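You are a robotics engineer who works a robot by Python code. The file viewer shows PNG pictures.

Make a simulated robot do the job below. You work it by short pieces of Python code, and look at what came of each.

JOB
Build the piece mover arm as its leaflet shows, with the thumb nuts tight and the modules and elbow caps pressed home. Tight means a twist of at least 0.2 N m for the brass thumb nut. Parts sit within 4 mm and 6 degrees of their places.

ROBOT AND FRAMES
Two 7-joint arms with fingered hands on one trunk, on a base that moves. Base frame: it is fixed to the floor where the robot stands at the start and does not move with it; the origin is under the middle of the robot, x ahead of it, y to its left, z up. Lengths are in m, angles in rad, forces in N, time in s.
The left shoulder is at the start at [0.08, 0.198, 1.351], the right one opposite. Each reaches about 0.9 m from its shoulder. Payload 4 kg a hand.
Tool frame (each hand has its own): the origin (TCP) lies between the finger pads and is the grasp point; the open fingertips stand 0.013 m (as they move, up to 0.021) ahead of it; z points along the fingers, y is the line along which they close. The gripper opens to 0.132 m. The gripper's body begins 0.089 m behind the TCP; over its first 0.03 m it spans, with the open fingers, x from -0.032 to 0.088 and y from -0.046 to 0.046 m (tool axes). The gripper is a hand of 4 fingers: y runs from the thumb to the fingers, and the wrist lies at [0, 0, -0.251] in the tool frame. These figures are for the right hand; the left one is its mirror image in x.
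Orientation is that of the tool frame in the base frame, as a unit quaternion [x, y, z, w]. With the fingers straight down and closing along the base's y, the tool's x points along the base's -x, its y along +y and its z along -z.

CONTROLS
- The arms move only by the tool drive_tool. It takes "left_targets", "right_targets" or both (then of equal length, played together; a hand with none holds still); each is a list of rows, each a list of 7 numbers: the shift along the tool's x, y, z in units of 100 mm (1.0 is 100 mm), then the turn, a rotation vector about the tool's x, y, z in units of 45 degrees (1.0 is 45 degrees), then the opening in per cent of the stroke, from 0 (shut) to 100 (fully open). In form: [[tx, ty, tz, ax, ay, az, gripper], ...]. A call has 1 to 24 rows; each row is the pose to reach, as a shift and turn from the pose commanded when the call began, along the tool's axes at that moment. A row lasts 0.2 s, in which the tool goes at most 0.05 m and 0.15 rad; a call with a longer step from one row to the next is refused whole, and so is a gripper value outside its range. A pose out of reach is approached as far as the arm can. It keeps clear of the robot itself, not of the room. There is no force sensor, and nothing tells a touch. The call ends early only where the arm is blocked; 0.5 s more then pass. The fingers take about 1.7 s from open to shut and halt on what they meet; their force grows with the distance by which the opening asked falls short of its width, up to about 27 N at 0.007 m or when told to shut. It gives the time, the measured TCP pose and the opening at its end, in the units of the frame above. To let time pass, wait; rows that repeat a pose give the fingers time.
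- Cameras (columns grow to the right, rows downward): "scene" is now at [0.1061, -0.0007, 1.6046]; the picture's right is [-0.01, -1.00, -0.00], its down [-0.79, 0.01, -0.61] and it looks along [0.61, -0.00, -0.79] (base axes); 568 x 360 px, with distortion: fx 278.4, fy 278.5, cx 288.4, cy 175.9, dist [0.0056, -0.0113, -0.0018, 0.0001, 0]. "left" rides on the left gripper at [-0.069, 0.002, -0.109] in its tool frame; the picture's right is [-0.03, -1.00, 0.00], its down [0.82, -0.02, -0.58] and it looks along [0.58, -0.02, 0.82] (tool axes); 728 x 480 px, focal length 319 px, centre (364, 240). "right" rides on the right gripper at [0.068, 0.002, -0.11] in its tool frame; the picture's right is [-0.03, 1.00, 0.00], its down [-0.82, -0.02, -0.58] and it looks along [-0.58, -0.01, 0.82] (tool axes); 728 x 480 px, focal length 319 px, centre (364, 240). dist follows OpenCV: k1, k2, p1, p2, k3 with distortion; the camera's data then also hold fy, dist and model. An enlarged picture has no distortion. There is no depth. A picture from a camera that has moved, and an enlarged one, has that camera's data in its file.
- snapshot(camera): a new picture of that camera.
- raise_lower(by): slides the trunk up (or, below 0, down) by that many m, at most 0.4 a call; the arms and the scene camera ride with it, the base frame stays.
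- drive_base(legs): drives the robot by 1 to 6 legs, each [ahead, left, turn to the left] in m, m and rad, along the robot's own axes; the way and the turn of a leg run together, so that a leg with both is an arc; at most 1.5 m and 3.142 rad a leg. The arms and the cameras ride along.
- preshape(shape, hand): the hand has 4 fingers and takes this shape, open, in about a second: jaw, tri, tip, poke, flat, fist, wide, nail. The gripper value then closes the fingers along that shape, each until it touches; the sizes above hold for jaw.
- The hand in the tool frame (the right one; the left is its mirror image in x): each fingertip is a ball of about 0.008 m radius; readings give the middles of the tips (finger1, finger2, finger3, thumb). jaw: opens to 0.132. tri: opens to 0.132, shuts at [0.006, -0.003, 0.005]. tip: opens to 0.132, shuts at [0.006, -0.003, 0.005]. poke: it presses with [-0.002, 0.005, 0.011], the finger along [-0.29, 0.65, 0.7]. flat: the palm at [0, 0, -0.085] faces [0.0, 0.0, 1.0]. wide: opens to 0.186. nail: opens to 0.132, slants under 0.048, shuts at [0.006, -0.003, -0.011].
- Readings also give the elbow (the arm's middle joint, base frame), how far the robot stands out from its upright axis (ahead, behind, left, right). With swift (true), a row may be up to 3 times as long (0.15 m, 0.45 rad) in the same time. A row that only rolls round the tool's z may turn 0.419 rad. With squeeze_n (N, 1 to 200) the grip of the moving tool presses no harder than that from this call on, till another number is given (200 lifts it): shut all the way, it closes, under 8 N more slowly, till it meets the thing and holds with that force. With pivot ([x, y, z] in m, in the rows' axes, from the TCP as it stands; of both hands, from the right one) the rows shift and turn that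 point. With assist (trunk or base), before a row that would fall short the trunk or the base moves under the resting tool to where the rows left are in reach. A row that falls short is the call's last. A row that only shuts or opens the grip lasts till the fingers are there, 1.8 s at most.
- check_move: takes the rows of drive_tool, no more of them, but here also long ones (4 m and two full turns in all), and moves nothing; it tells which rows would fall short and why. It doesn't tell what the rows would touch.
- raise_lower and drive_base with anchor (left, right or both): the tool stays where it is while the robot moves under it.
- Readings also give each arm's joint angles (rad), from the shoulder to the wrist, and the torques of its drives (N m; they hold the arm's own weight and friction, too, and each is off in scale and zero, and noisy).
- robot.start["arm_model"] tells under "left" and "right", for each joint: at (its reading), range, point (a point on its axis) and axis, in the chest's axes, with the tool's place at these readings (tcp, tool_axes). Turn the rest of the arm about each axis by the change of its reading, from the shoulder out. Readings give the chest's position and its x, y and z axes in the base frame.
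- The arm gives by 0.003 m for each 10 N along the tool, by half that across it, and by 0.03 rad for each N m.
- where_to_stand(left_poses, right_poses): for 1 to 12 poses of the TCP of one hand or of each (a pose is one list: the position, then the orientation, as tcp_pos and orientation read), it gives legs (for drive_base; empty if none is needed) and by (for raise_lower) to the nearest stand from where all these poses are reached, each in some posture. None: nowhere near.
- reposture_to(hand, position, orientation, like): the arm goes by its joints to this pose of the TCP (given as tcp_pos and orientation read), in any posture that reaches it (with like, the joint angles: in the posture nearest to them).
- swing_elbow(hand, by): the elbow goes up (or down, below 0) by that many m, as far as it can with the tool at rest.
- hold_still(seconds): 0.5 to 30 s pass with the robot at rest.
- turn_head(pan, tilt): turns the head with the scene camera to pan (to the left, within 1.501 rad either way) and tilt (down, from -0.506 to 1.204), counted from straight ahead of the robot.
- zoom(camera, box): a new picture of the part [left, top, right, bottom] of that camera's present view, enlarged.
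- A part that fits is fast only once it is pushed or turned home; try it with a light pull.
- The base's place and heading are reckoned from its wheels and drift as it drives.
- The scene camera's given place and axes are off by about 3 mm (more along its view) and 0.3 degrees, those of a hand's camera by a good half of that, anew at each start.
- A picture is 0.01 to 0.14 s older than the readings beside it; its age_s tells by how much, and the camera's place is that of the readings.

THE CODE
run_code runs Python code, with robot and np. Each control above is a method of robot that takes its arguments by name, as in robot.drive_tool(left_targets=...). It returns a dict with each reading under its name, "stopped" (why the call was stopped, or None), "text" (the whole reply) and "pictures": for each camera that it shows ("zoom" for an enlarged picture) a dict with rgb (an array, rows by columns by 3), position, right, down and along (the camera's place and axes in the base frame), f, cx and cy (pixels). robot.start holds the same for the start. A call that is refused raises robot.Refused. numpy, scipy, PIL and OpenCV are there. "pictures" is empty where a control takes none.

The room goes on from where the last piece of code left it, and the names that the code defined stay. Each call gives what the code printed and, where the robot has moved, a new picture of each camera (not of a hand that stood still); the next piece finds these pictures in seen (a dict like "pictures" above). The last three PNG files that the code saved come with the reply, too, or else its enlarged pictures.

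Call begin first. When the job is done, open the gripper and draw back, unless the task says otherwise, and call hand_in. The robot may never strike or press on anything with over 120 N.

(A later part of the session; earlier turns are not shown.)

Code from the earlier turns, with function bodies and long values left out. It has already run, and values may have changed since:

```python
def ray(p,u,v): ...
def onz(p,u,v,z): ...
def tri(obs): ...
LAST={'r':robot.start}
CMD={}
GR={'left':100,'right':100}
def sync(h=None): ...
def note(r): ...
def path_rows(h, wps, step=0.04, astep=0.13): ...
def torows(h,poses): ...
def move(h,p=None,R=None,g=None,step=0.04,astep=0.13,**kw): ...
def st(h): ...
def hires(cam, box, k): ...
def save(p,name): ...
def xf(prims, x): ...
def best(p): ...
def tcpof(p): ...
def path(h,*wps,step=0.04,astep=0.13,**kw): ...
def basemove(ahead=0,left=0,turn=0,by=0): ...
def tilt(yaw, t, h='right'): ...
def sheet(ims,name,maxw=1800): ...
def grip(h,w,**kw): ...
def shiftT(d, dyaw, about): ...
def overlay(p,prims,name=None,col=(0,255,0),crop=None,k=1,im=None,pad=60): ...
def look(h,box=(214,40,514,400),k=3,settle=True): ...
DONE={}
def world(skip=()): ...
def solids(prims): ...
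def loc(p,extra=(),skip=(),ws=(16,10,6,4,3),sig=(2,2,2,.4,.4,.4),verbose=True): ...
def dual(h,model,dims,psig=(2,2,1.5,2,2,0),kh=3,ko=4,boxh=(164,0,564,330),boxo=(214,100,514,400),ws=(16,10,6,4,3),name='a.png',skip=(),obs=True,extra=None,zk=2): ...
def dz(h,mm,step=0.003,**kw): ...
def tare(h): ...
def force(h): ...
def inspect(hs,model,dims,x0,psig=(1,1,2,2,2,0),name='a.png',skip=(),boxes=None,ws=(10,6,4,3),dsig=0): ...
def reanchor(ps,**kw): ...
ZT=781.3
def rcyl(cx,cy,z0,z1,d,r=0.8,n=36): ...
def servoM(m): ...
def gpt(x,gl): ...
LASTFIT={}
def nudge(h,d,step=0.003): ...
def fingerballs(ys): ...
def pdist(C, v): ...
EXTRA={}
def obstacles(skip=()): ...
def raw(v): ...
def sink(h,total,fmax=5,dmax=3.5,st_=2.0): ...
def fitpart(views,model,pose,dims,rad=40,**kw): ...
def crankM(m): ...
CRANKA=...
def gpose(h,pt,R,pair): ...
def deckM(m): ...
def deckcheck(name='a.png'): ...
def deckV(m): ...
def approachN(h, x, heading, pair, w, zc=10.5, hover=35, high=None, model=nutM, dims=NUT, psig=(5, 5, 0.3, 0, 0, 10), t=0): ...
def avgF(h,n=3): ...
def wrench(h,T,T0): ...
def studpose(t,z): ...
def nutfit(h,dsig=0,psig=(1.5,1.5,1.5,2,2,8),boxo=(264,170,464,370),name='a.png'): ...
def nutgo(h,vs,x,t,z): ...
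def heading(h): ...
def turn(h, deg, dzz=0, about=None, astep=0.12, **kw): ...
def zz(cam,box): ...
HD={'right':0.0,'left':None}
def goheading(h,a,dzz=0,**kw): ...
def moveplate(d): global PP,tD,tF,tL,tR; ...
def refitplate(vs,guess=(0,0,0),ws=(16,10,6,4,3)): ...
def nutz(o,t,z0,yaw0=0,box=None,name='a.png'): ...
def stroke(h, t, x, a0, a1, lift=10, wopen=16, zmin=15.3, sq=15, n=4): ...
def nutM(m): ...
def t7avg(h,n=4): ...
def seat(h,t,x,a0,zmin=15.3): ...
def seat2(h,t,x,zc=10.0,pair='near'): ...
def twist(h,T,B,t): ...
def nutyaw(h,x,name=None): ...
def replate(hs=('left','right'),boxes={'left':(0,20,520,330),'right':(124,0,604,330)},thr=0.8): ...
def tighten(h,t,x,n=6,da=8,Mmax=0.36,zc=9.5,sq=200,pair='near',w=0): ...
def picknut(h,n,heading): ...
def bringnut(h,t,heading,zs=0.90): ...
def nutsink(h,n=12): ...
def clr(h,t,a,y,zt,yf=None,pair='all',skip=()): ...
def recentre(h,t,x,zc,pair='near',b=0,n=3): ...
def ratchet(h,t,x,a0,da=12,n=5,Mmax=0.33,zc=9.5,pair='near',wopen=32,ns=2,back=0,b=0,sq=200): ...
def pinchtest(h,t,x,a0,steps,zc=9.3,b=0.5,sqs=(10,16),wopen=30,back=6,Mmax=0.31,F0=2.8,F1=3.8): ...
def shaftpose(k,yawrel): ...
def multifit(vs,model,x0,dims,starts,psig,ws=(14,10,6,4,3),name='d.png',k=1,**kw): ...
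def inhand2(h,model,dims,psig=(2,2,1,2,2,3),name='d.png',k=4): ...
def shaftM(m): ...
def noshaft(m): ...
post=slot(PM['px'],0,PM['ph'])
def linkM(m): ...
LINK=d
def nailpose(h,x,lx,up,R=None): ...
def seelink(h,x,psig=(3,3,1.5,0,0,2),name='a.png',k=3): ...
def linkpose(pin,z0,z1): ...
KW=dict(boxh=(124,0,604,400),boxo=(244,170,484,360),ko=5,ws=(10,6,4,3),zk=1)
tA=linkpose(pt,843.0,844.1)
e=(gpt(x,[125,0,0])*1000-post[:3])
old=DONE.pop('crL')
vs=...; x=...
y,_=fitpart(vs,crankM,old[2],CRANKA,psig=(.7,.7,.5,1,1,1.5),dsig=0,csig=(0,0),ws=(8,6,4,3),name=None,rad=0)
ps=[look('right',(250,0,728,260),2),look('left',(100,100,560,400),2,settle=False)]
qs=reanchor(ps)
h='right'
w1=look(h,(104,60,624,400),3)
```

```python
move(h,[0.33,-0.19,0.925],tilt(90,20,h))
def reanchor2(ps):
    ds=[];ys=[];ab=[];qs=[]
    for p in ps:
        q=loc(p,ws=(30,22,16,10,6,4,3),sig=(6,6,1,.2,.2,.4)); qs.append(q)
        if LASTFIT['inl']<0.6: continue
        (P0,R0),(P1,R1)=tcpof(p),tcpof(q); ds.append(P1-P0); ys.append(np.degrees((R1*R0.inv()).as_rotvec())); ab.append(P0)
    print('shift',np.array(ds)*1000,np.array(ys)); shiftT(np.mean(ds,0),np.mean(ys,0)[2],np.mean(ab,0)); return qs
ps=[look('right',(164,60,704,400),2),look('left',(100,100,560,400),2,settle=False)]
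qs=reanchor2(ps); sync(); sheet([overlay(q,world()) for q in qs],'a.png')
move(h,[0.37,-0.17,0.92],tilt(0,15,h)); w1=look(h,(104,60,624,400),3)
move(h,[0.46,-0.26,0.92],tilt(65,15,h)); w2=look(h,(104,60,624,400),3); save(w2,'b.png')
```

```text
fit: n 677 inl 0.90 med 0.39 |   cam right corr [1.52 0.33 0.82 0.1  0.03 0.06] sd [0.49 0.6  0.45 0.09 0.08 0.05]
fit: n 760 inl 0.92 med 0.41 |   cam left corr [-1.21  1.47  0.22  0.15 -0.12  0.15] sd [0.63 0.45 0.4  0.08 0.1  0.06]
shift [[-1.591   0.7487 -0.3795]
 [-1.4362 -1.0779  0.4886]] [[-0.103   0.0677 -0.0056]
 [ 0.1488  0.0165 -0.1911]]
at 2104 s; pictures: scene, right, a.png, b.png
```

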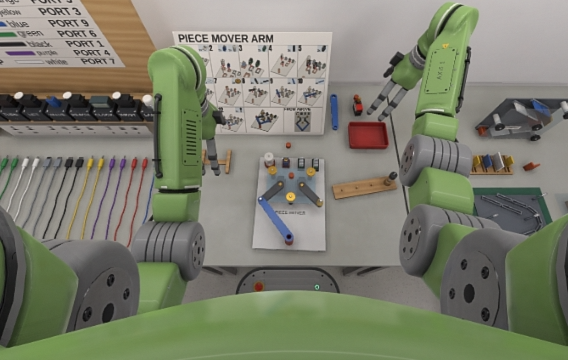

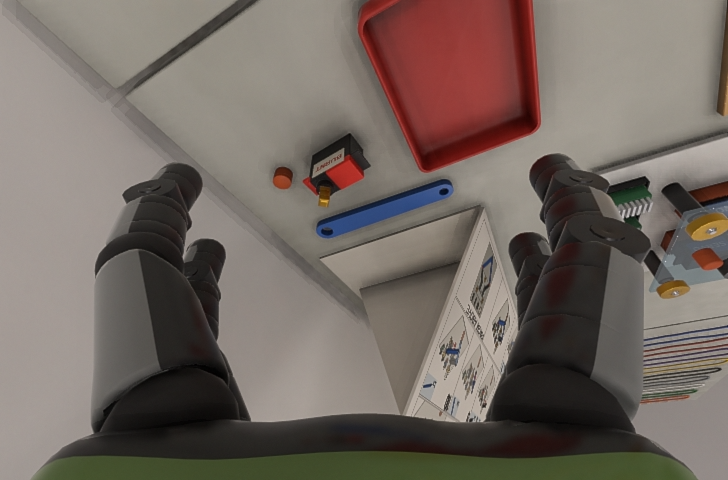

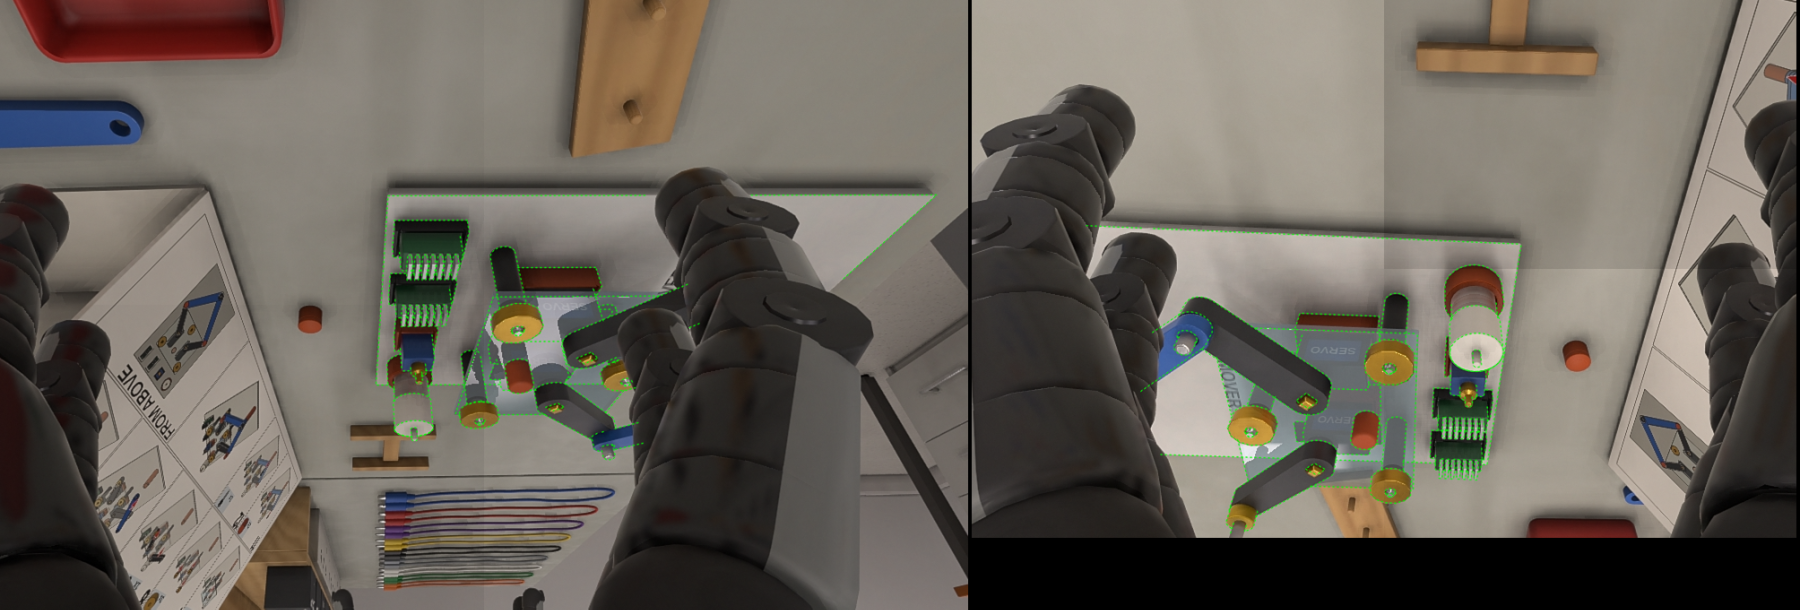

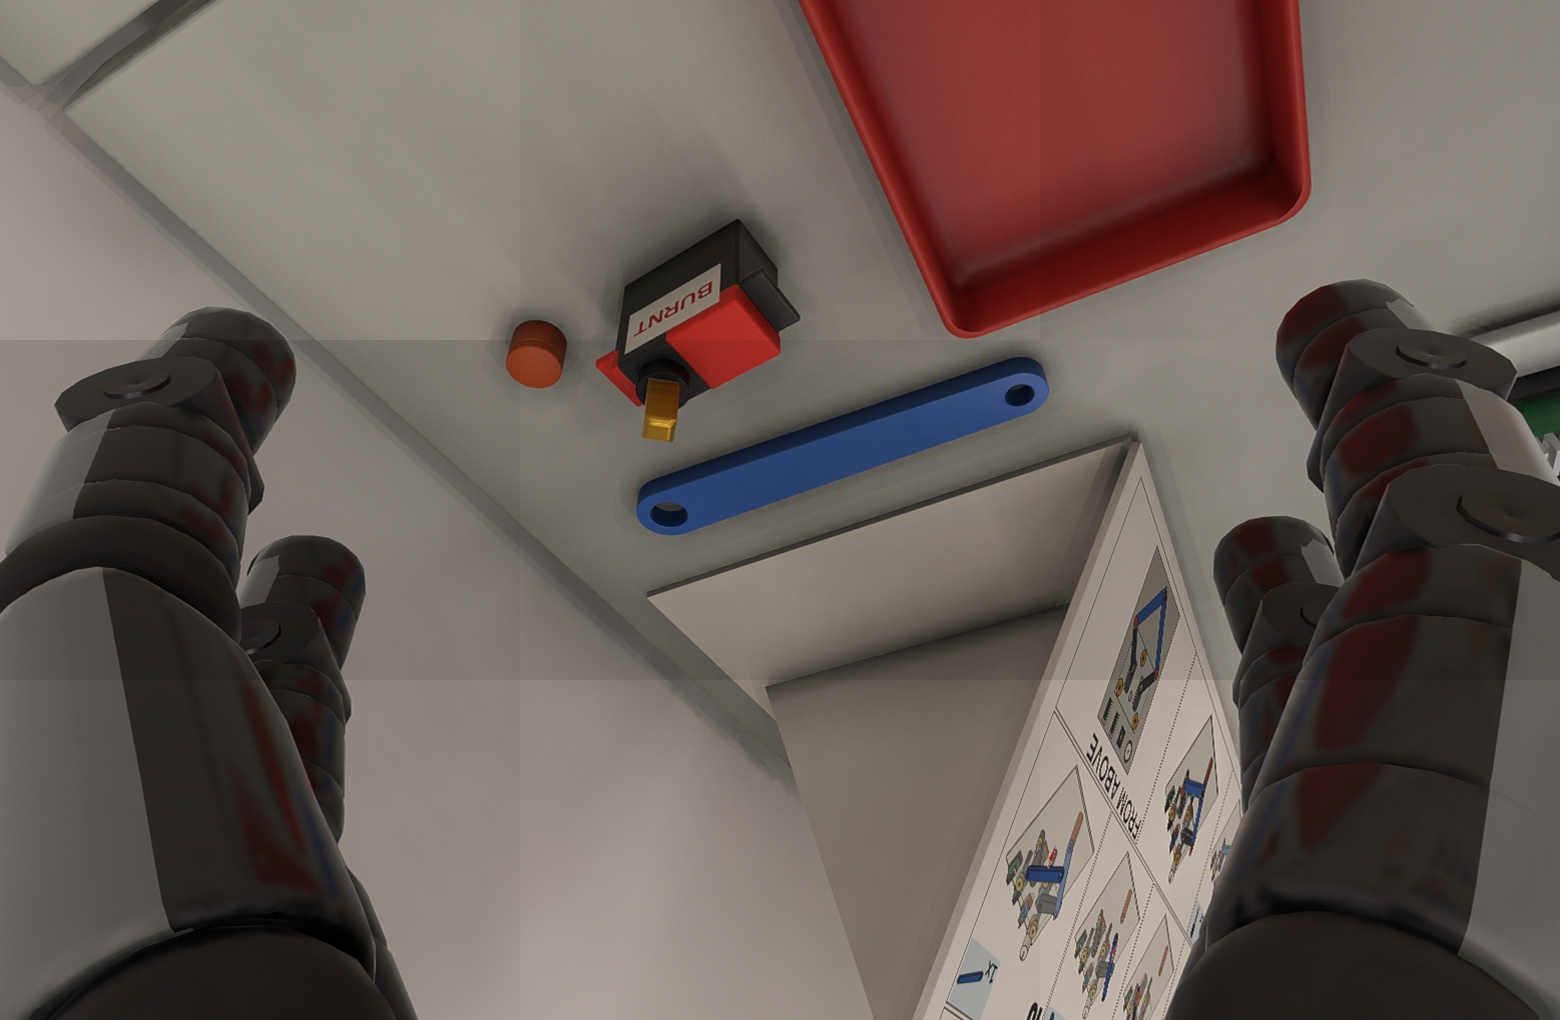

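```python
a=onz(w2,1020,395,(ZT+8.3)/1000)*1000; b=onz(w2,669,514,(ZT+8.3)/1000)*1000; print(a,b,np.linalg.norm(a-b))
x0=np.r_[a[:2],ZT,0,0,np.degrees(np.arctan2(*(b-a)[1::-1]))]
lB,_=fitpart([w2,w1],linkM,x0,LINK,psig=(3,3,1,0,0,3),dsig=0,ws=(14,10,6,4,3),name=None,k=1,rad=0)
def capM(m): return [('hull',rcyl(0,0,0,m['h'],m['d'],0.8))]
c=onz(w2,536,364,(ZT+11)/1000)*1000; print(c)
cap2,CAP=fitpart([w2],capM,np.r_[c[:2],ZT,0,0,0],{'h':11.,'d':15.},psig=(3,3,.3,0,0,0),dsig=2,ws=(10,6,4,3),name=None,k=1,rad=0)
s,e=tri([(w2,659,431),(w1,656,612)]); s=s*1000; print('shaft top',s,e)
SV=DONE['svLp'][1]
bs,_=fitpart([w2,w1],servoM,np.r_[s[0]-10,s[1]+1,ZT,0,0,-7],SV,psig=(3,3,.5,0,0,6),dsig=0,ws=(16,12,8,6,4,3),name=None,k=1,rad=0)
print('leaflet foot',onz(w2,1139,437,(ZT+1)/1000)*1000,onz(w2,648,596,(ZT+3)/1000)*1000,'table back',onz(w2,70,112,ZT/1000)*1000,onz(w2,700,660,ZT/1000)*1000)
print('tray',onz(w2,965,337,(ZT+24)/1000)*1000,onz(w2,1308,205,(ZT+24)/1000)*1000)
for k in ('leaflet','tray','rack','tool'):
    m,dd,xx=EXTRA[k]; print(k,[(v*1000).round(0).tolist() for t,v in xf(m(dd),xx)][0][:8])
ims=[]
for w in (w1,w2):
    w['occ']=[]; im=overlay(w,xf(linkM(LINK),lB)+xf(capM(CAP),cap2)+xf(servoM(SV),bs))
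    for k in ('leaflet','tray'): m,dd,xx=EXTRA[k]; im=overlay(w,xf(m(dd),xx),im=im,col=(0,0,255))
    ims.append(im[:800,400:1400])
sheet(ims,'a.png')
```

```text
[ 437.3668 -138.0287  789.6   ] [ 561.84   -139.6453  789.6   ] 124.48361723841096
fit: n 407 inl 0.88 med 0.29 | pose [ 437.99 -137.23  780.6     0.      0.     -0.71] sd [0.48 0.49 0.51 0.   0.   0.11] 
[ 559.4831 -216.5179  792.3   ]
fit: n 41 inl 1.00 med 0.09 | pose [ 559.98 -216.69  781.31    0.      0.      0.  ] sd [0.83 0.81 0.3  0.   0.   0.  ] {'h': 12.65, 'd': 15.88}
shaft top [ 517.2932 -211.224   834.5662] [0.39, 0.39]
fit: n 334 inl 0.93 med 0.35 | pose [ 506.53 -214.14  781.27    0.      0.      6.41] sd [0.53 0.49 0.37 0.   0.   0.25] 
leaflet foot [407.82   -94.8064 782.3   ] [598.802  -96.0359 784.3   ] table back [ 617.9083 -323.4962  781.3   ] [606.7432 -41.667  781.3   ]
tray [ 443.4244 -180.062   805.3   ] [ 358.7025 -180.771   805.3   ]
leaflet [[406.0, -97.0, 781.0], [436.0, -97.0, 781.0], [406.0, 320.0, 781.0], [436.0, 320.0, 781.0], [584.0, -97.0, 1081.0], [614.0, -97.0, 1081.0], [584.0, 320.0, 1081.0], [614.0, 320.0, 1081.0]]
tray [[459.0, -176.0, 781.0], [459.0, -302.0, 781.0], [357.0, -302.0, 781.0], [357.0, -176.0, 781.0], [459.0, -176.0, 805.0], [459.0, -302.0, 805.0], [357.0, -302.0, 805.0], [357.0, -176.0, 805.0]]
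rack [[231.0, -114.0, 781.0], [265.0, -293.0, 781.0], [221.0, -302.0, 781.0], [187.0, -123.0, 781.0], [231.0, -114.0, 788.0], [265.0, -293.0, 788.0], [221.0, -302.0, 788.0], [187.0, -123.0, 788.0]]
tool [[250.0, -276.0, 781.0], [250.0, -274.0, 781.0], [249.0, -273.0, 781.0], [249.0, -271.0, 781.0], [248.0, -270.0, 781.0], [247.0, -269.0, 781.0], [246.0, -268.0, 781.0], [245.0, -267.0, 781.0]]
at 2104 s; pictures: a.png
```

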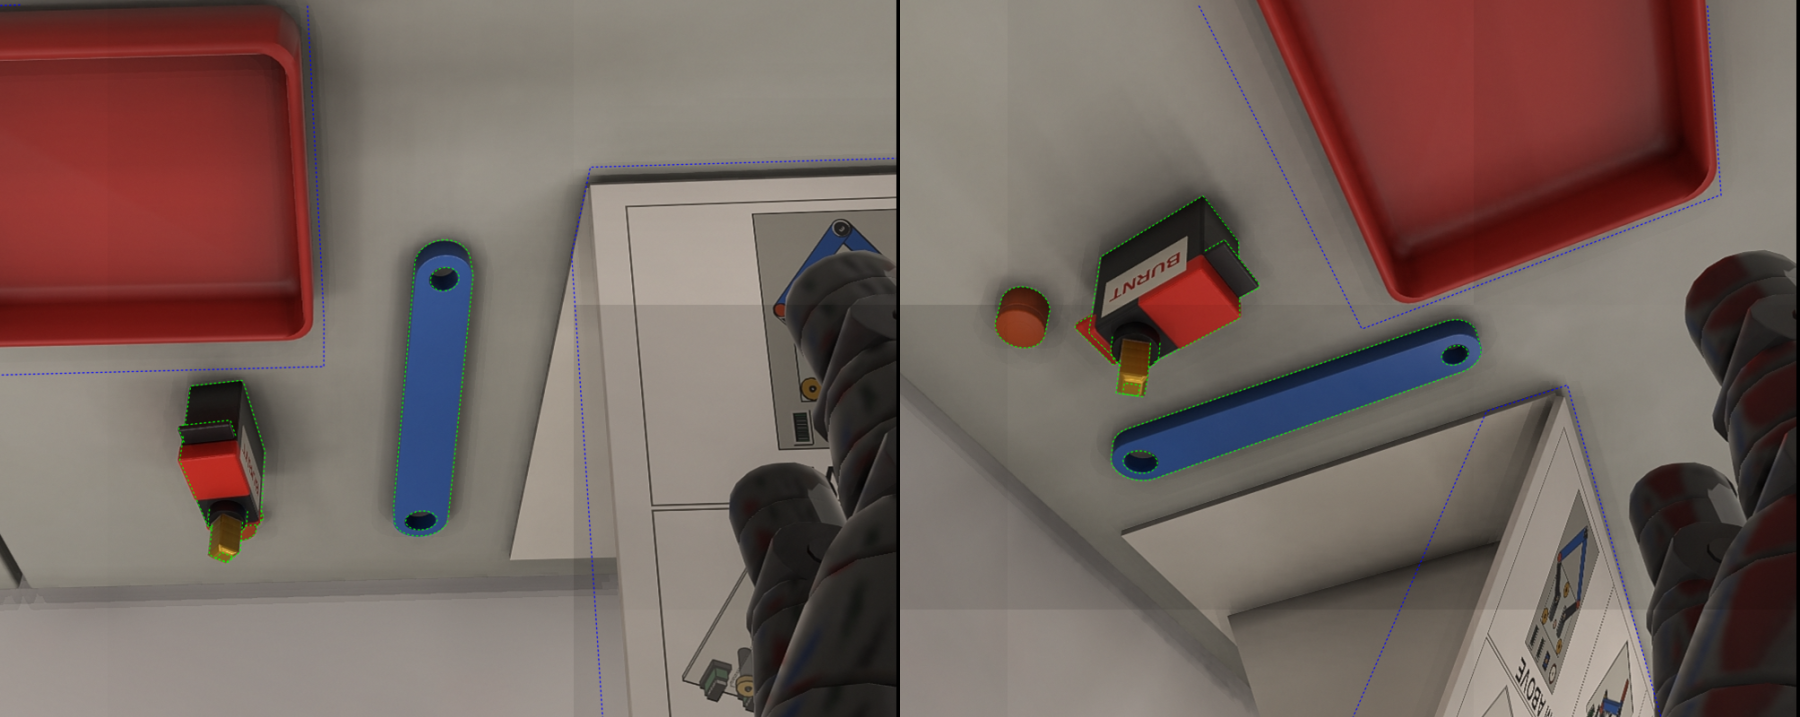

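```python
r=note(robot.hold_still(seconds=0.5))
ps=robot.snapshot(camera='scene')['pictures']['scene']; pr=robot.snapshot(camera='right')['pictures']['right']
from PIL import Image
Image.fromarray(ps['rgb']).resize((1136,720)).save('s.png'); Image.fromarray(pr['rgb']).save('r.png')
st('right'); st('left')
```

```text
right t 2104.5 pos [ 0.4611 -0.2612  0.9186] err mm [ 1.1383 -1.1623 -1.4   ] rot err deg [0.1753 0.1139 0.0521] w 0.1312 q [0.258, 0.494, 0.504, 0.859, 2.594, 2.26, -0.557]
left t 2104.5 pos [0.2764 0.2115 0.9351] err mm [ 0.0528 -0.2953  0.    ] rot err deg [0.1615 0.0144 0.    ] w 0.1316 q [-0.007, -0.4, 1.269, 1.164, 1.937, 2.758, -1.204]
at 2104 s; pictures: scene, s.png, r.png
```

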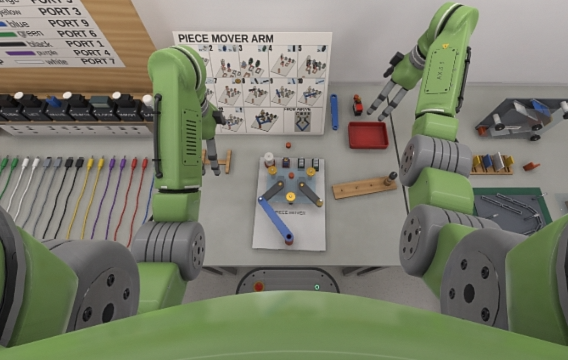

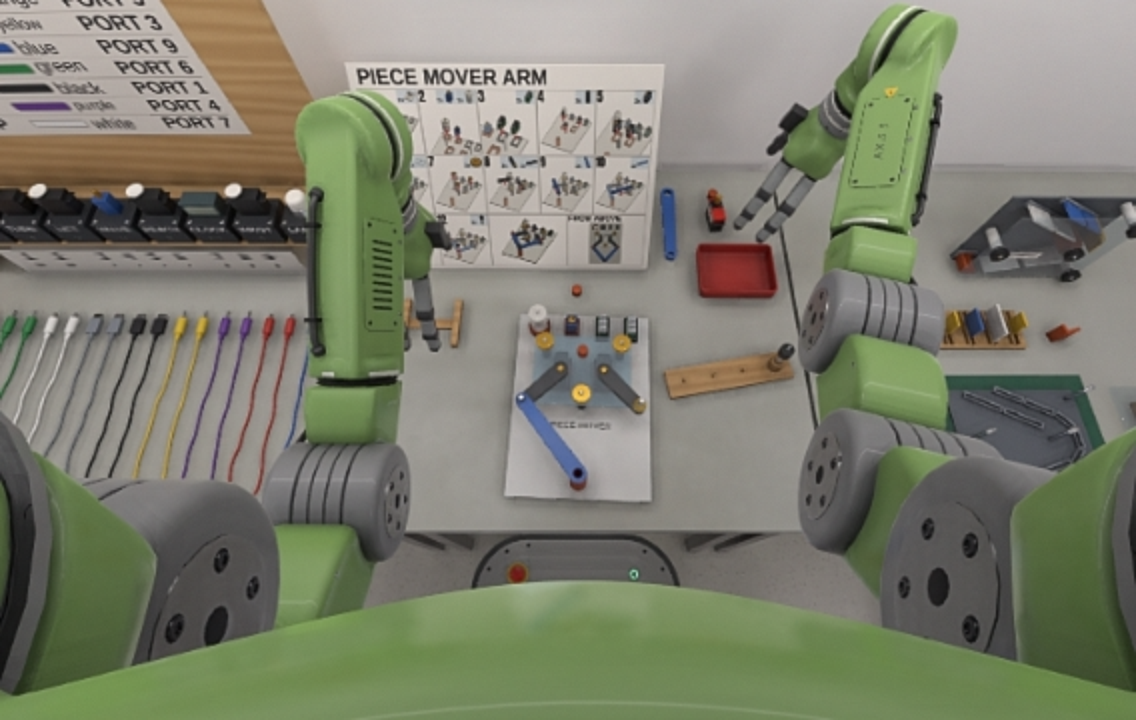

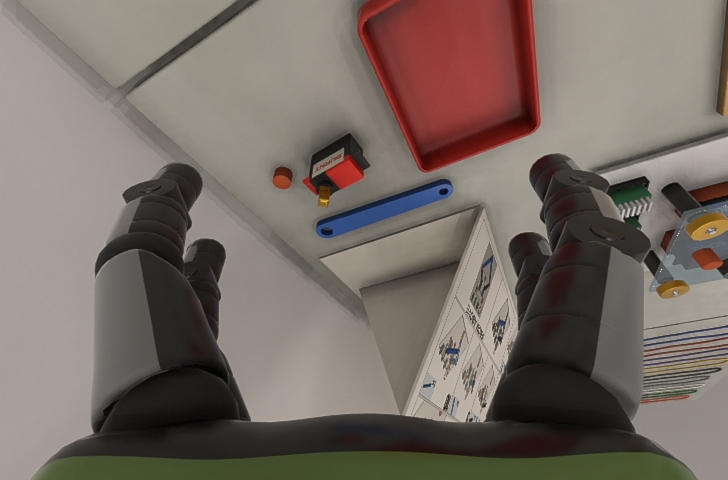

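```python
for k,(m,d,x) in EXTRA.items():
    for t,v in m(d): print(k,t,(v.min(0)*(1000 if np.abs(v).max()<3 else 1)).round(0),(v.max(0)*(1000 if np.abs(v).max()<3 else 1)).round(0))
print(LAST['r']['text'])
```

```text
leaflet hull [406. -97. 781.] [ 614.  320. 1081.]
tray hull [ 357. -302.  781.] [ 459. -176.  805.]
link2 hull [ 415. -144.  781.] [ 565. -120.  789.]
rack hull [ 187. -302.  781.] [ 265. -114.  788.]
tool hull [ 228. -286.  781.] [ 250. -264.  861.]
deckplate hull [-92. -69.   0.] [14. 69.  3.]
time: 2104.5
left_tcp_pos: [0.8411, 0.1902, 0.9351]
left_orientation: [-0.642, 0.766, 0.002, 0.002]
left_grip_width: 0.1316
left_shape: jaw
left_fingertips: [[-0.0181, 0.0744, 0.0054], [0.0175, 0.0739, 0.0054], [0.0173, -0.0738, 0.0064], [-0.0182, -0.0743, 0.005]]
left_joint angles: [-0.007, -0.4, 1.269, 1.164, 1.937, 2.758, -1.204]
left_joint torques: [-0.53, 11.04, 16.17, 5.54, -0.08, 0.09, -0.02]
left_elbow: [0.5555, 0.2411, 1.0841]
right_tcp_pos: [0.9397, -0.3076, 0.9186]
right_orientation: [-0.457, 0.88, 0.062, 0.116]
right_grip_width: 0.1312
right_shape: jaw
right_fingertips: [[0.0182, 0.0739, 0.0052], [-0.0182, 0.074, 0.0044], [-0.0172, -0.0735, 0.0049], [0.0182, -0.0748, 0.0051]]
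right_joint angles: [0.258, 0.494, 0.504, 0.859, 2.594, 2.26, -0.557]
right_joint torques: [-0.53, 17.44, 12.91, 6.08, 0.26, 0.11, 0.09]
right_elbow: [0.6232, -0.2361, 1.1111]
trunk travel left (down, up): [-0.729, 0.111]
robot x, y, heading: [0.3639, 0.0688, -0.16]
stands out: [0.723, 0.275, 0.289, 0.394]
chest position: [0.3619, 0.0716, 1.3198]
chest axes: [[0.9862, -0.1656, -0.0026], [0.1656, 0.9862, 0.0004], [0.0025, -0.0009, 1.0]]
head pan, tilt: [0.0, 1.15]
at 2104 s; pictures: none, as the robot has not moved
```

```python
Z6=np.zeros(6)
def bx(u0,u1,v0,v1,z0,z1): return [[u,v,z] for u in (u0,u1) for v in (v0,v1) for z in (z0,z1)]
EXTRA['burnt']=(servoM,SV,np.array(bs,float)); EXTRA['cap2']=(capM,CAP,np.r_[cap2[:3],0,0,0]); EXTRA['cap1']=(capM,CAP,np.array([367,16.4,781.3,0,0,0.]))
EXTRA['wall']=(raw(bx(612,700,-600,600,700,1600)),{},Z6); EXTRA['link2']=(linkM,LINK,np.array(lB,float))
EXTRA['tool']=(raw(bx(227,251,-287,-263,781,872)),{},Z6)
print(EXTRA['leaflet'][0](0)[0][1].round(0)); print(EXTRA['tray'][0](0)[0][1].round(0))
def bodyballs(h):
    s=1 if h=='right' else -1; C=[];Rr=[]
    for x in (40,55,72):
        for y in (-14,14):
            for z in (-104,-122): C.append([s*x,y,z]); Rr.append(17)
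    for z in (-130,-160,-190,-220): C.append([0,0,z]); Rr.append(47)
    C.append([0,0,-251]); Rr.append(58)
    return np.array(C,float),np.array(Rr,float)
def clear2(h,PR,ynear,yfar,skip=(),n=5):
    C,Rr=fingerballs((ynear,yfar) if h=='right' else (yfar,ynear)); C2,R2=bodyballs(h); ob=obstacles(skip); out={}
    for nm,(c,r_) in dict(f=(C,Rr),b=(C2,R2)).items():
        c=PR[0]*1000+PR[1].apply(c)
        for k,vs in ob.items():
            if vs: out[nm+':'+k]=min((pdist(c,v*1000)-r_).min() for v in vs)
        out[nm+':table']=(c[:,2]-r_).min()-ZT
    return {k:round(float(v),1) for k,v in sorted(out.items(),key=lambda a:a[1])[:n]}
h='right'
for hd,t in [(90,35),(90,40),(90,45),(80,40),(70,40)]:
    Rg=tilt(hd,t,h)
    for u in (446,420,400,355):
        print(hd,t,u,clear2(h,(gpose(h,[u/1000,-0.138,0.798],Rg,'near'),Rg),8,8,skip=('link2',),n=4))
```

```text
[[ 406.  -97.  781.]
 [ 436.  -97.  781.]
 [ 406.  320.  781.]
 [ 436.  320.  781.]
 [ 584.  -97. 1081.]
 [ 614.  -97. 1081.]
 [ 584.  320. 1081.]
 [ 614.  320. 1081.]]
[[ 459. -176.  781.]
 [ 459. -302.  781.]
 [ 357. -302.  781.]
 [ 357. -176.  781.]
 [ 459. -176.  805.]
 [ 459. -302.  805.]
 [ 357. -302.  805.]
 [ 357. -176.  805.]]
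90 35 446 {'f:leaflet': 2.4, 'f:table': 6.2, 'f:tray': 13.9, 'f:burnt': 30.2}
90 35 420 {'f:leaflet': 2.4, 'f:table': 6.2, 'f:tray': 13.9, 'b:tray': 34.7}
90 35 400 {'f:table': 6.2, 'f:leaflet': 11.1, 'f:tray': 13.9, 'b:tray': 34.7}
90 35 355 {'f:table': 6.2, 'f:tray': 13.9, 'f:plate': 23.3, 'f:g2': 24.7}
90 40 446 {'f:leaflet': 4.0, 'f:table': 6.3, 'f:tray': 13.8, 'b:tray': 25.2}
90 40 420 {'f:leaflet': 4.0, 'f:table': 6.3, 'f:tray': 13.8, 'b:tray': 25.2}
90 40 400 {'f:table': 6.3, 'f:leaflet': 13.7, 'f:tray': 13.8, 'b:tray': 25.2}
90 40 355 {'f:table': 6.3, 'f:tray': 13.8, 'f:plate': 24.8, 'b:tray': 25.2}
90 45 446 {'f:leaflet': 5.8, 'f:table': 6.6, 'f:tray': 13.4, 'b:tray': 15.3}
90 45 420 {'f:leaflet': 5.8, 'f:table': 6.6, 'f:tray': 13.4, 'b:tray': 15.3}
90 45 400 {'f:table': 6.6, 'f:tray': 13.4, 'f:leaflet': 14.7, 'b:tray': 15.3}
90 45 355 {'f:table': 6.6, 'f:tray': 13.4, 'b:tray': 15.3, 'f:plate': 26.2}
80 40 446 {'f:leaflet': 3.2, 'f:table': 6.3, 'f:tray': 14.2, 'f:burnt': 24.3}
80 40 420 {'f:leaflet': 6.1, 'f:table': 6.3, 'f:tray': 11.9, 'b:tray': 25.2}
80 40 400 {'f:table': 6.3, 'f:leaflet': 11.2, 'f:tray': 11.9, 'b:tray': 25.2}
80 40 355 {'f:table': 6.3, 'f:tray': 11.9, 'b:tray': 25.2, 'f:g2': 25.7}
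70 40 446 {'f:leaflet': 3.5, 'f:table': 6.3, 'f:tray': 12.2, 'f:burnt': 22.8}
70 40 420 {'f:leaflet': 3.8, 'f:table': 6.3, 'f:tray': 8.5, 'b:tray': 25.2}
70 40 400 {'f:table': 6.3, 'f:tray': 8.5, 'f:leaflet': 10.5, 'b:tray': 25.2}
70 40 355 {'f:table': 6.3, 'f:tray': 8.5, 'f:g2': 24.0, 'b:tray': 25.2}
at 2104 s; pictures: none, as the robot has not moved
```

```python
r=note(robot.raise_lower(by=-0.10,anchor='both')); note(robot.hold_still(seconds=0.5)); sync(); print(LAST['r']['chest position'],CMD['left'][0],CMD['right'][0],LAST['r']['left_elbow'],LAST['r']['right_elbow'])
h='right'; Rg=tilt(90,40,h)
P=gpose(h,[0.446,-0.150,0.798+0.075],Rg,'near'); print(P,clear2(h,(P,Rg),8,8))
grip(h,0,squeeze_n=200)
move(h,[0.44,-0.24,0.92],Rg,step=0.03); move(h,P,step=0.02); st(h); print(LAST['r']['right_elbow'],LAST['r']['chest position'])
```

```text
[0.3607, 0.0703, 1.3058] [0.2771 0.2101 0.9373] [ 0.4611 -0.2604  0.9196] [0.5547, 0.2388, 1.078] [0.6281, -0.2367, 1.0975]
[ 0.4467 -0.1394  0.8884] {'f:leaflet': 17.8, 'f:burnt': 53.9, 'f:tray': 58.0, 'f:link2': 73.6, 'b:leaflet': 79.4}
Traceback (most recent call last):
  File "code211", line 6, in <module>
    move(h,[0.44,-0.24,0.92],Rg,step=0.03); move(h,P,step=0.02); st(h); print(LAST['r']['right_elbow'],LAST['r']['chest position'])
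                                            ~~~~^^^^^^^^^^^^^^^
  File "code5", line 39, in move
    return run(h,path_rows(h,[(p,R,g)],step,astep),**kw)
  File "code51", line 13, in run
    return _run(h,poses,**kw)
  File "code26", line 9, in run
    if not c.startswith('every'): raise Bad(c[:400])
                                  ^^^^^^^^^^^^^^^^^^
Bad: right hand would fall short: row 3, 4, 5, 6 (row 3: joint 5 at its end (1 is at the shoulder); short by 0.016 m and 0.0 rad; another posture of the arm reaches the last pose; with assist the robot looks for a place from which the rows are in reach)
right fingertips at the last pose, as now bent (base frame): [[0.939, -0.194, 0.873], [0.946, -0.168, 0.896], [0.955, -0.169, 0.896], [0.948, -0.196, 0
at 2115 s; pictures: scene, right
```

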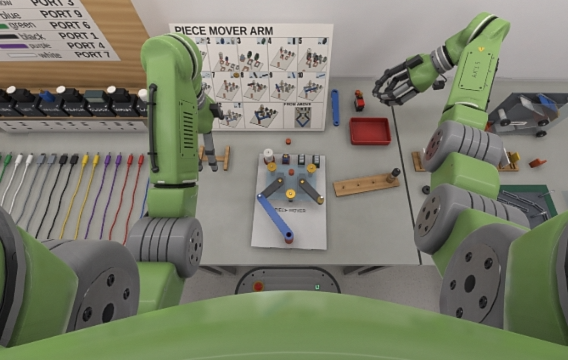

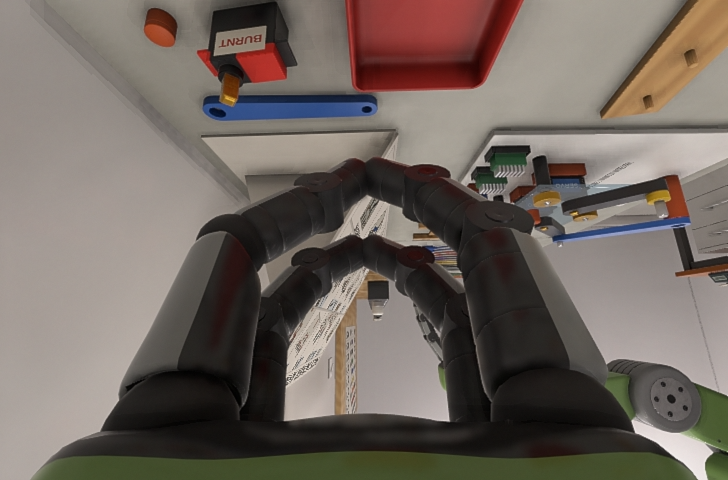

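```python
st('right'); print([ (j['range']) for j in robot.start['arm_model']['right']['joints']] if 'joints' in robot.start['arm_model']['right'] else robot.start['arm_model']['right'].keys())
print(LAST['r']['right_elbow'],LAST['r']['chest position'])
r=note(robot.swing_elbow(hand='right',by=0.08)); sync('right'); st('right'); print(LAST['r']['right_elbow'],LAST['r']['chest position'])
def chk(h,*wps,step=0.04):
    ps=path_rows(h,wps,step); return robot.check_move(**{h+'_targets':torows(h,ps[:24])})['text'].split('\n')[0][:330]
P2=gpose(h,[0.446,-0.138,0.798],Rg,'near')
print(chk(h,(P,Rg,None),(P2,None,None),(P2-[0.1,0.01,0],None,None)))
```

```text
right t 2115.0 pos [ 0.4395 -0.2405  0.9202] err mm [-0.5462 -0.457   0.2   ] rot err deg [ 0.1479 -0.0881 -0.2638] w 0.0 q [0.398, 0.677, 0.332, 0.702, 2.864, 2.482, -1.178]
dict_keys(['at', 'range', 'point', 'axis', 'slides', 'tcp', 'tool_axes'])
[0.6282, -0.2793, 1.1065] [0.3609, 0.071, 1.297]
right t 2115.5 pos [ 0.4397 -0.2406  0.9199] err mm [0. 0. 0.] rot err deg [0. 0. 0.] w 0.0 q [0.396, 0.679, 0.33, 0.702, 2.864, 2.48, -1.176]
[0.6282, -0.2793, 1.1065] [0.3611, 0.0708, 1.297]
right hand would fall short: row 2, 3, 4, 5, 6, 7, 8 (row 2: joint 5 at its end (1 is at the shoulder); short by 0.031 m and 0.0 rad; another posture of the arm reaches the last pose; with assist the robot looks for a place from which the rows are in reach)
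at 2116 s; pictures: scene
```

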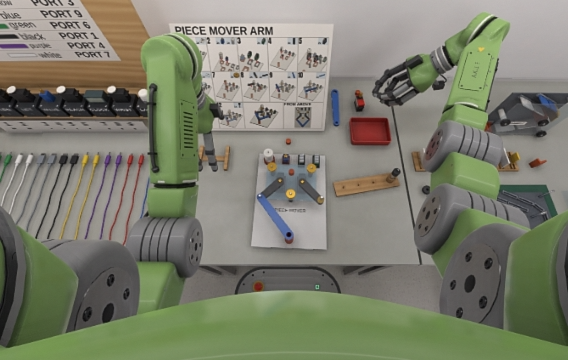

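```python
print(robot.start['arm_model']['right']['range'])
for hd,t in [(90,33),(90,30),(90,26),(75,30),(105,30)]:
    Rg=tilt(hd,t,h); G=lambda u,v,z=0.798: gpose(h,[u,v,z],Rg,'near')
    print(hd,t,chk(h,(CMD[h][0],Rg,None),(G(.465,-.145,.87),Rg,None),(G(.465,-.141),None,None),(G(.455,-.150),None,None),(G(.36,-.150),None,None),step=0.045)[:170])
    print('   ',clear2(h,(G(.465,-.141),Rg),8,8,skip=('link2',),n=4),clear2(h,(G(.43,-.150),Rg),8,8,skip=('link2',),n=3))
```

```text
[[-1.8675, 1.8675], [-1.15192, 2.16421], [-0.45379, 1.65806], [0.03491, 2.56563], [-2.86234, 2.86234], [-2.86234, 2.86234], [-3.00197, 3.00197]]
90 33 right hand would fall short: row 4, 5, 6, 7, 8, 9 (row 4: joint 5 at its end (1 is at the shoulder); short by 0.02 m and 0.0 rad; another posture of the arm reaches the l
    {'f:leaflet': 5.3, 'f:table': 6.1, 'f:tray': 14.6, 'f:burnt': 20.7} {'f:table': 6.1, 'f:tray': 9.6, 'f:leaflet': 13.9}
90 30 right hand would fall short: row 6, 7, 8, 9 (row 6: joint 5 at its end (1 is at the shoulder); short by 0.032 m and 0.0 rad; another posture of the arm reaches the last p
    {'f:leaflet': 5.1, 'f:table': 6.1, 'f:tray': 14.2, 'f:burnt': 23.0} {'f:table': 6.1, 'f:tray': 10.6, 'f:leaflet': 13.1}
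90 26 right hand would fall short: row 7, 8 (row 7: joint 5 at its end (1 is at the shoulder); short by 0.035 m and 0.0 rad; another posture of the arm reaches the last pose; w
    {'f:leaflet': 4.3, 'f:table': 6.1, 'f:tray': 13.3, 'f:burnt': 25.3} {'f:table': 6.1, 'f:tray': 11.6, 'f:leaflet': 12.3}
75 30 right hand would fall short: row 6, 7, 8, 9, 10, 11, 12 (row 6: joint 5 at its end (1 is at the shoulder); short by 0.02 m and 0.0 rad; another posture of the arm reaches
    {'f:leaflet': 4.8, 'f:table': 6.1, 'f:tray': 18.2, 'f:burnt': 22.6} {'f:tray': 4.5, 'f:table': 6.1, 'f:leaflet': 12.4}
105 30 right hand would fall short: row 7, 8, 9 (row 7: joint 5 at its end (1 is at the shoulder); short by 0.013 m and 0.0 rad; another posture of the arm reaches the last pose
    {'f:table': 6.1, 'f:leaflet': 6.3, 'f:tray': 12.2, 'b:burnt': 17.7} {'f:tray': 4.9, 'f:table': 6.1, 'f:leaflet': 12.1}
at 2116 s; pictures: scene
```

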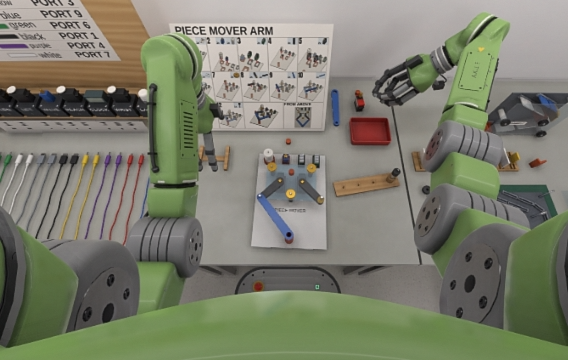

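```python
print(HD)
move('left',[0.277,0.23,0.93],tilt(-135,12,'left'),step=0.03); HD['left']=-135
note(robot.hold_still(seconds=0.6))
p=best(hires('left',[0,0,728,480],1)) if False else None
pl=robot.snapshot(camera='left')['pictures']['left']; Image.fromarray(pl['rgb']).resize((1456,960)).save('l.png'); st('left')
```

```text
{'right': np.float64(134.61032321075882), 'left': None}
left t 2117.9 pos [0.2774 0.2302 0.9299] err mm [ 0.3568  0.154  -0.1   ] rot err deg [-0.2527 -0.2276 -0.1767] w 0.1316 q [0.133, -0.347, 1.597, 0.627, 2.073, 2.77, -2.089]
at 2118 s; pictures: scene, left, l.png
```

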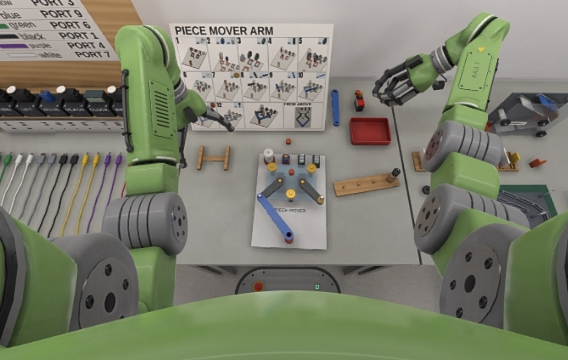

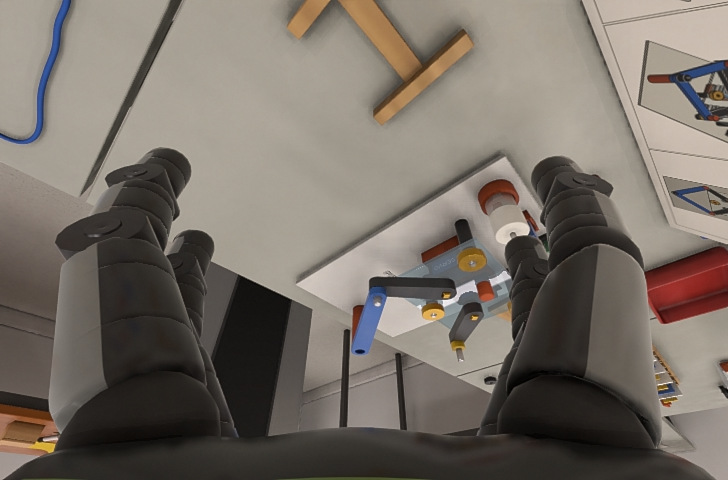

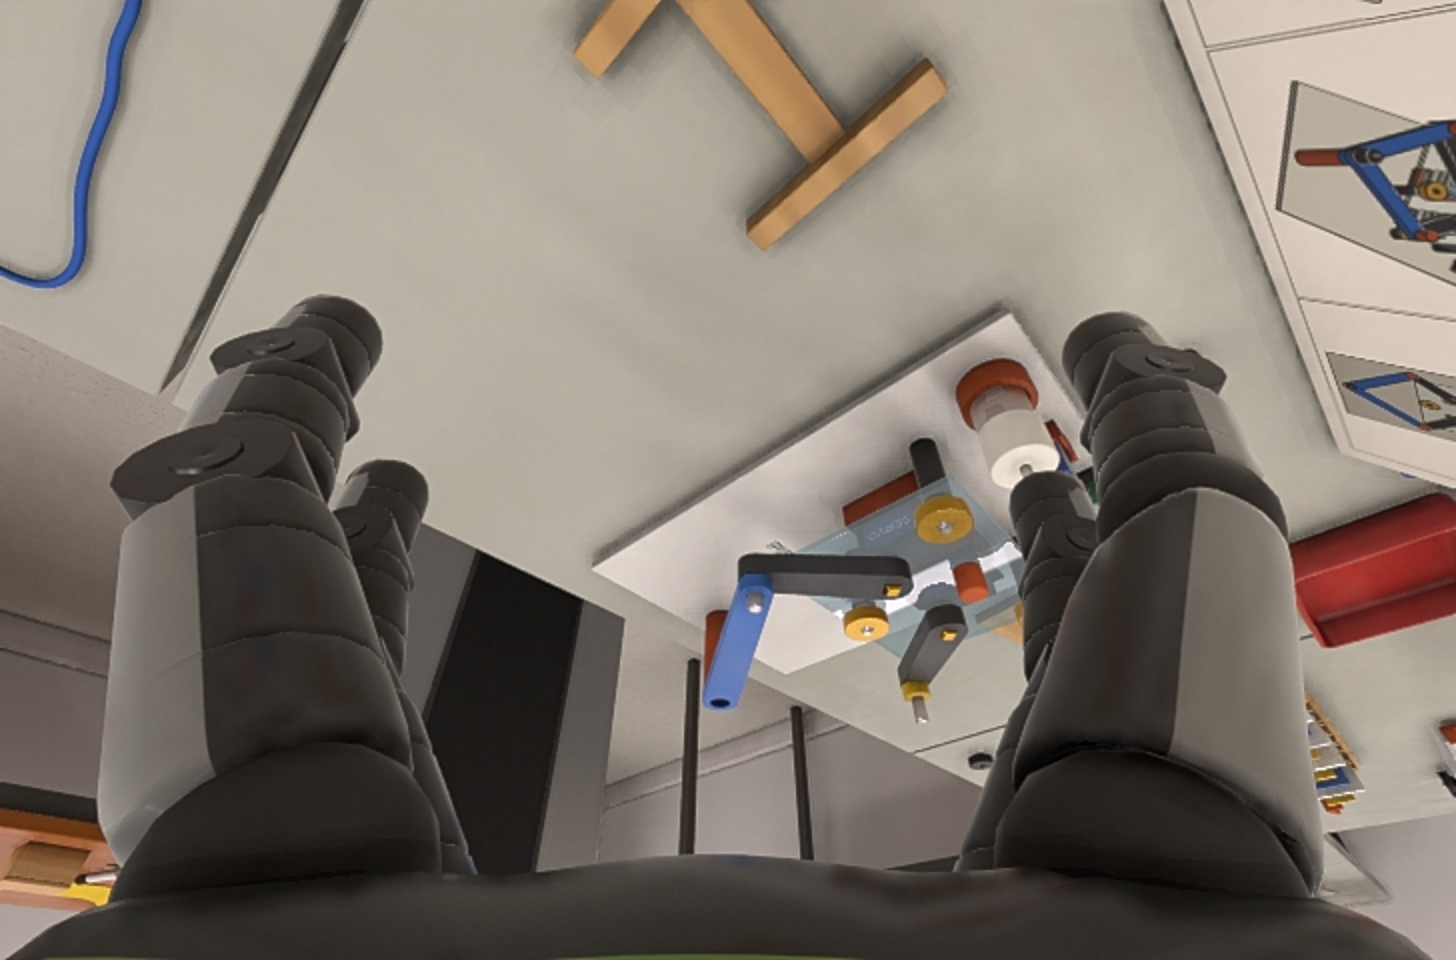

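```python
p=best(hires('left',[100,200,400,440],2))
def px(p,u,v): # raw pixel -> this zoom's pixel
    k=p['f']/318.8; return (u-363.5)*k+p['cx'],(v-239.5)*k+p['cy']
def rr(u,v): return ray(p,*px(p,u/2,v/2))
o,d1=rr(460,605); _,d2=rr(560,725); _,d3=rr(615,720)
s1,s2,s3=[d[1]/d[0] for d in (d1,d2,d3)]
# v=o1+s*(u-o0); symmetric about 0.006
du=(2*(0.006-o[1]))/(s1+s2); print('front u',o[0]+du,'half stripe',o[1]+s1*du-0.006,'right corner v',o[1]+s3*du)
print('table edge',onz(p,*px(p,478/2,550/2),0.7813),onz(p,*px(p,620/2,617/2),0.7813))
```

```text
front u -0.2443937845618282 half stripe 0.06969851354377946 right corner v -0.13291735198081167
table edge [-0.0019  0.1665  0.7813] [-0.0012  0.0515  0.7813]
at 2118 s; pictures: 6710_zoom.png, 6711_zoom.png
```

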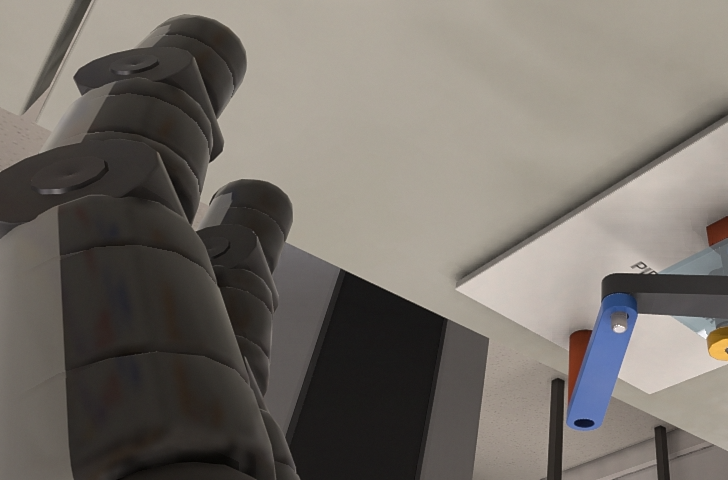

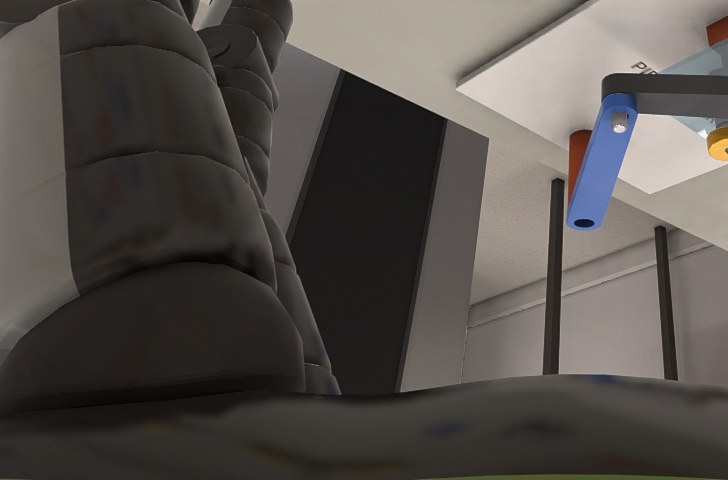

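```python
move('left',[0.25,0.23,0.935],tilt(-80,0,'left'),step=0.03); HD['left']=-80
Rg=tilt(90,30,'right'); move('right',[0.385,-0.22,0.91],Rg,step=0.03); HD['right']=90
basemove(ahead=0.07)
qs=reanchor2([look('left',(164,100,664,420),2),look('right',(364,60,728,300),3,settle=False)]); sync(); st('right')
G=lambda u,v,z=0.798: gpose(h,[u,v,z],Rg,'near')
print(chk(h,(G(.465,-.145,.87),Rg,None),(G(.465,-.141),None,None),(G(.455,-.150),None,None),(G(.36,-.150),None,None),step=0.045)[:170])
```

```text
base in T [-0.1107  0.0085  0.    ] 0.5157276452290667 chest z 1.2992
fit: n 545 inl 0.94 med 0.32 |   cam left corr [-2.84  0.89  0.29  0.05 -0.01  0.07] sd [0.71 0.57 0.56 0.1  0.12 0.09]
fit: n 821 inl 0.89 med 0.42 |   cam right corr [ 2.85  0.84  1.12  0.26 -0.01 -0.07] sd [0.27 0.34 0.43 0.06 0.05 0.04]
shift [[-2.6537 -1.3331  0.2147]
 [-2.7921  1.1524 -0.1903]] [[ 0.0587 -0.0187 -0.0657]
 [-0.2562 -0.0662  0.026 ]]
right t 2124.2 pos [ 0.4528 -0.2198  0.9102] err mm [0. 0. 0.] rot err deg [0. 0. 0.] w 0.0 q [0.33, 0.283, 0.646, 0.967, 2.548, 2.69, -1.25]
right hand would fall short: row 5 (row 5: joint 5 at its end (1 is at the shoulder); short by 0.01 m and 0.0 rad; another posture of the arm reaches the last pose; with
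at 2124 s; pictures: scene, right, left, 6724_zoom.png, 6725_zoom.png, 6726_zoom.png
```

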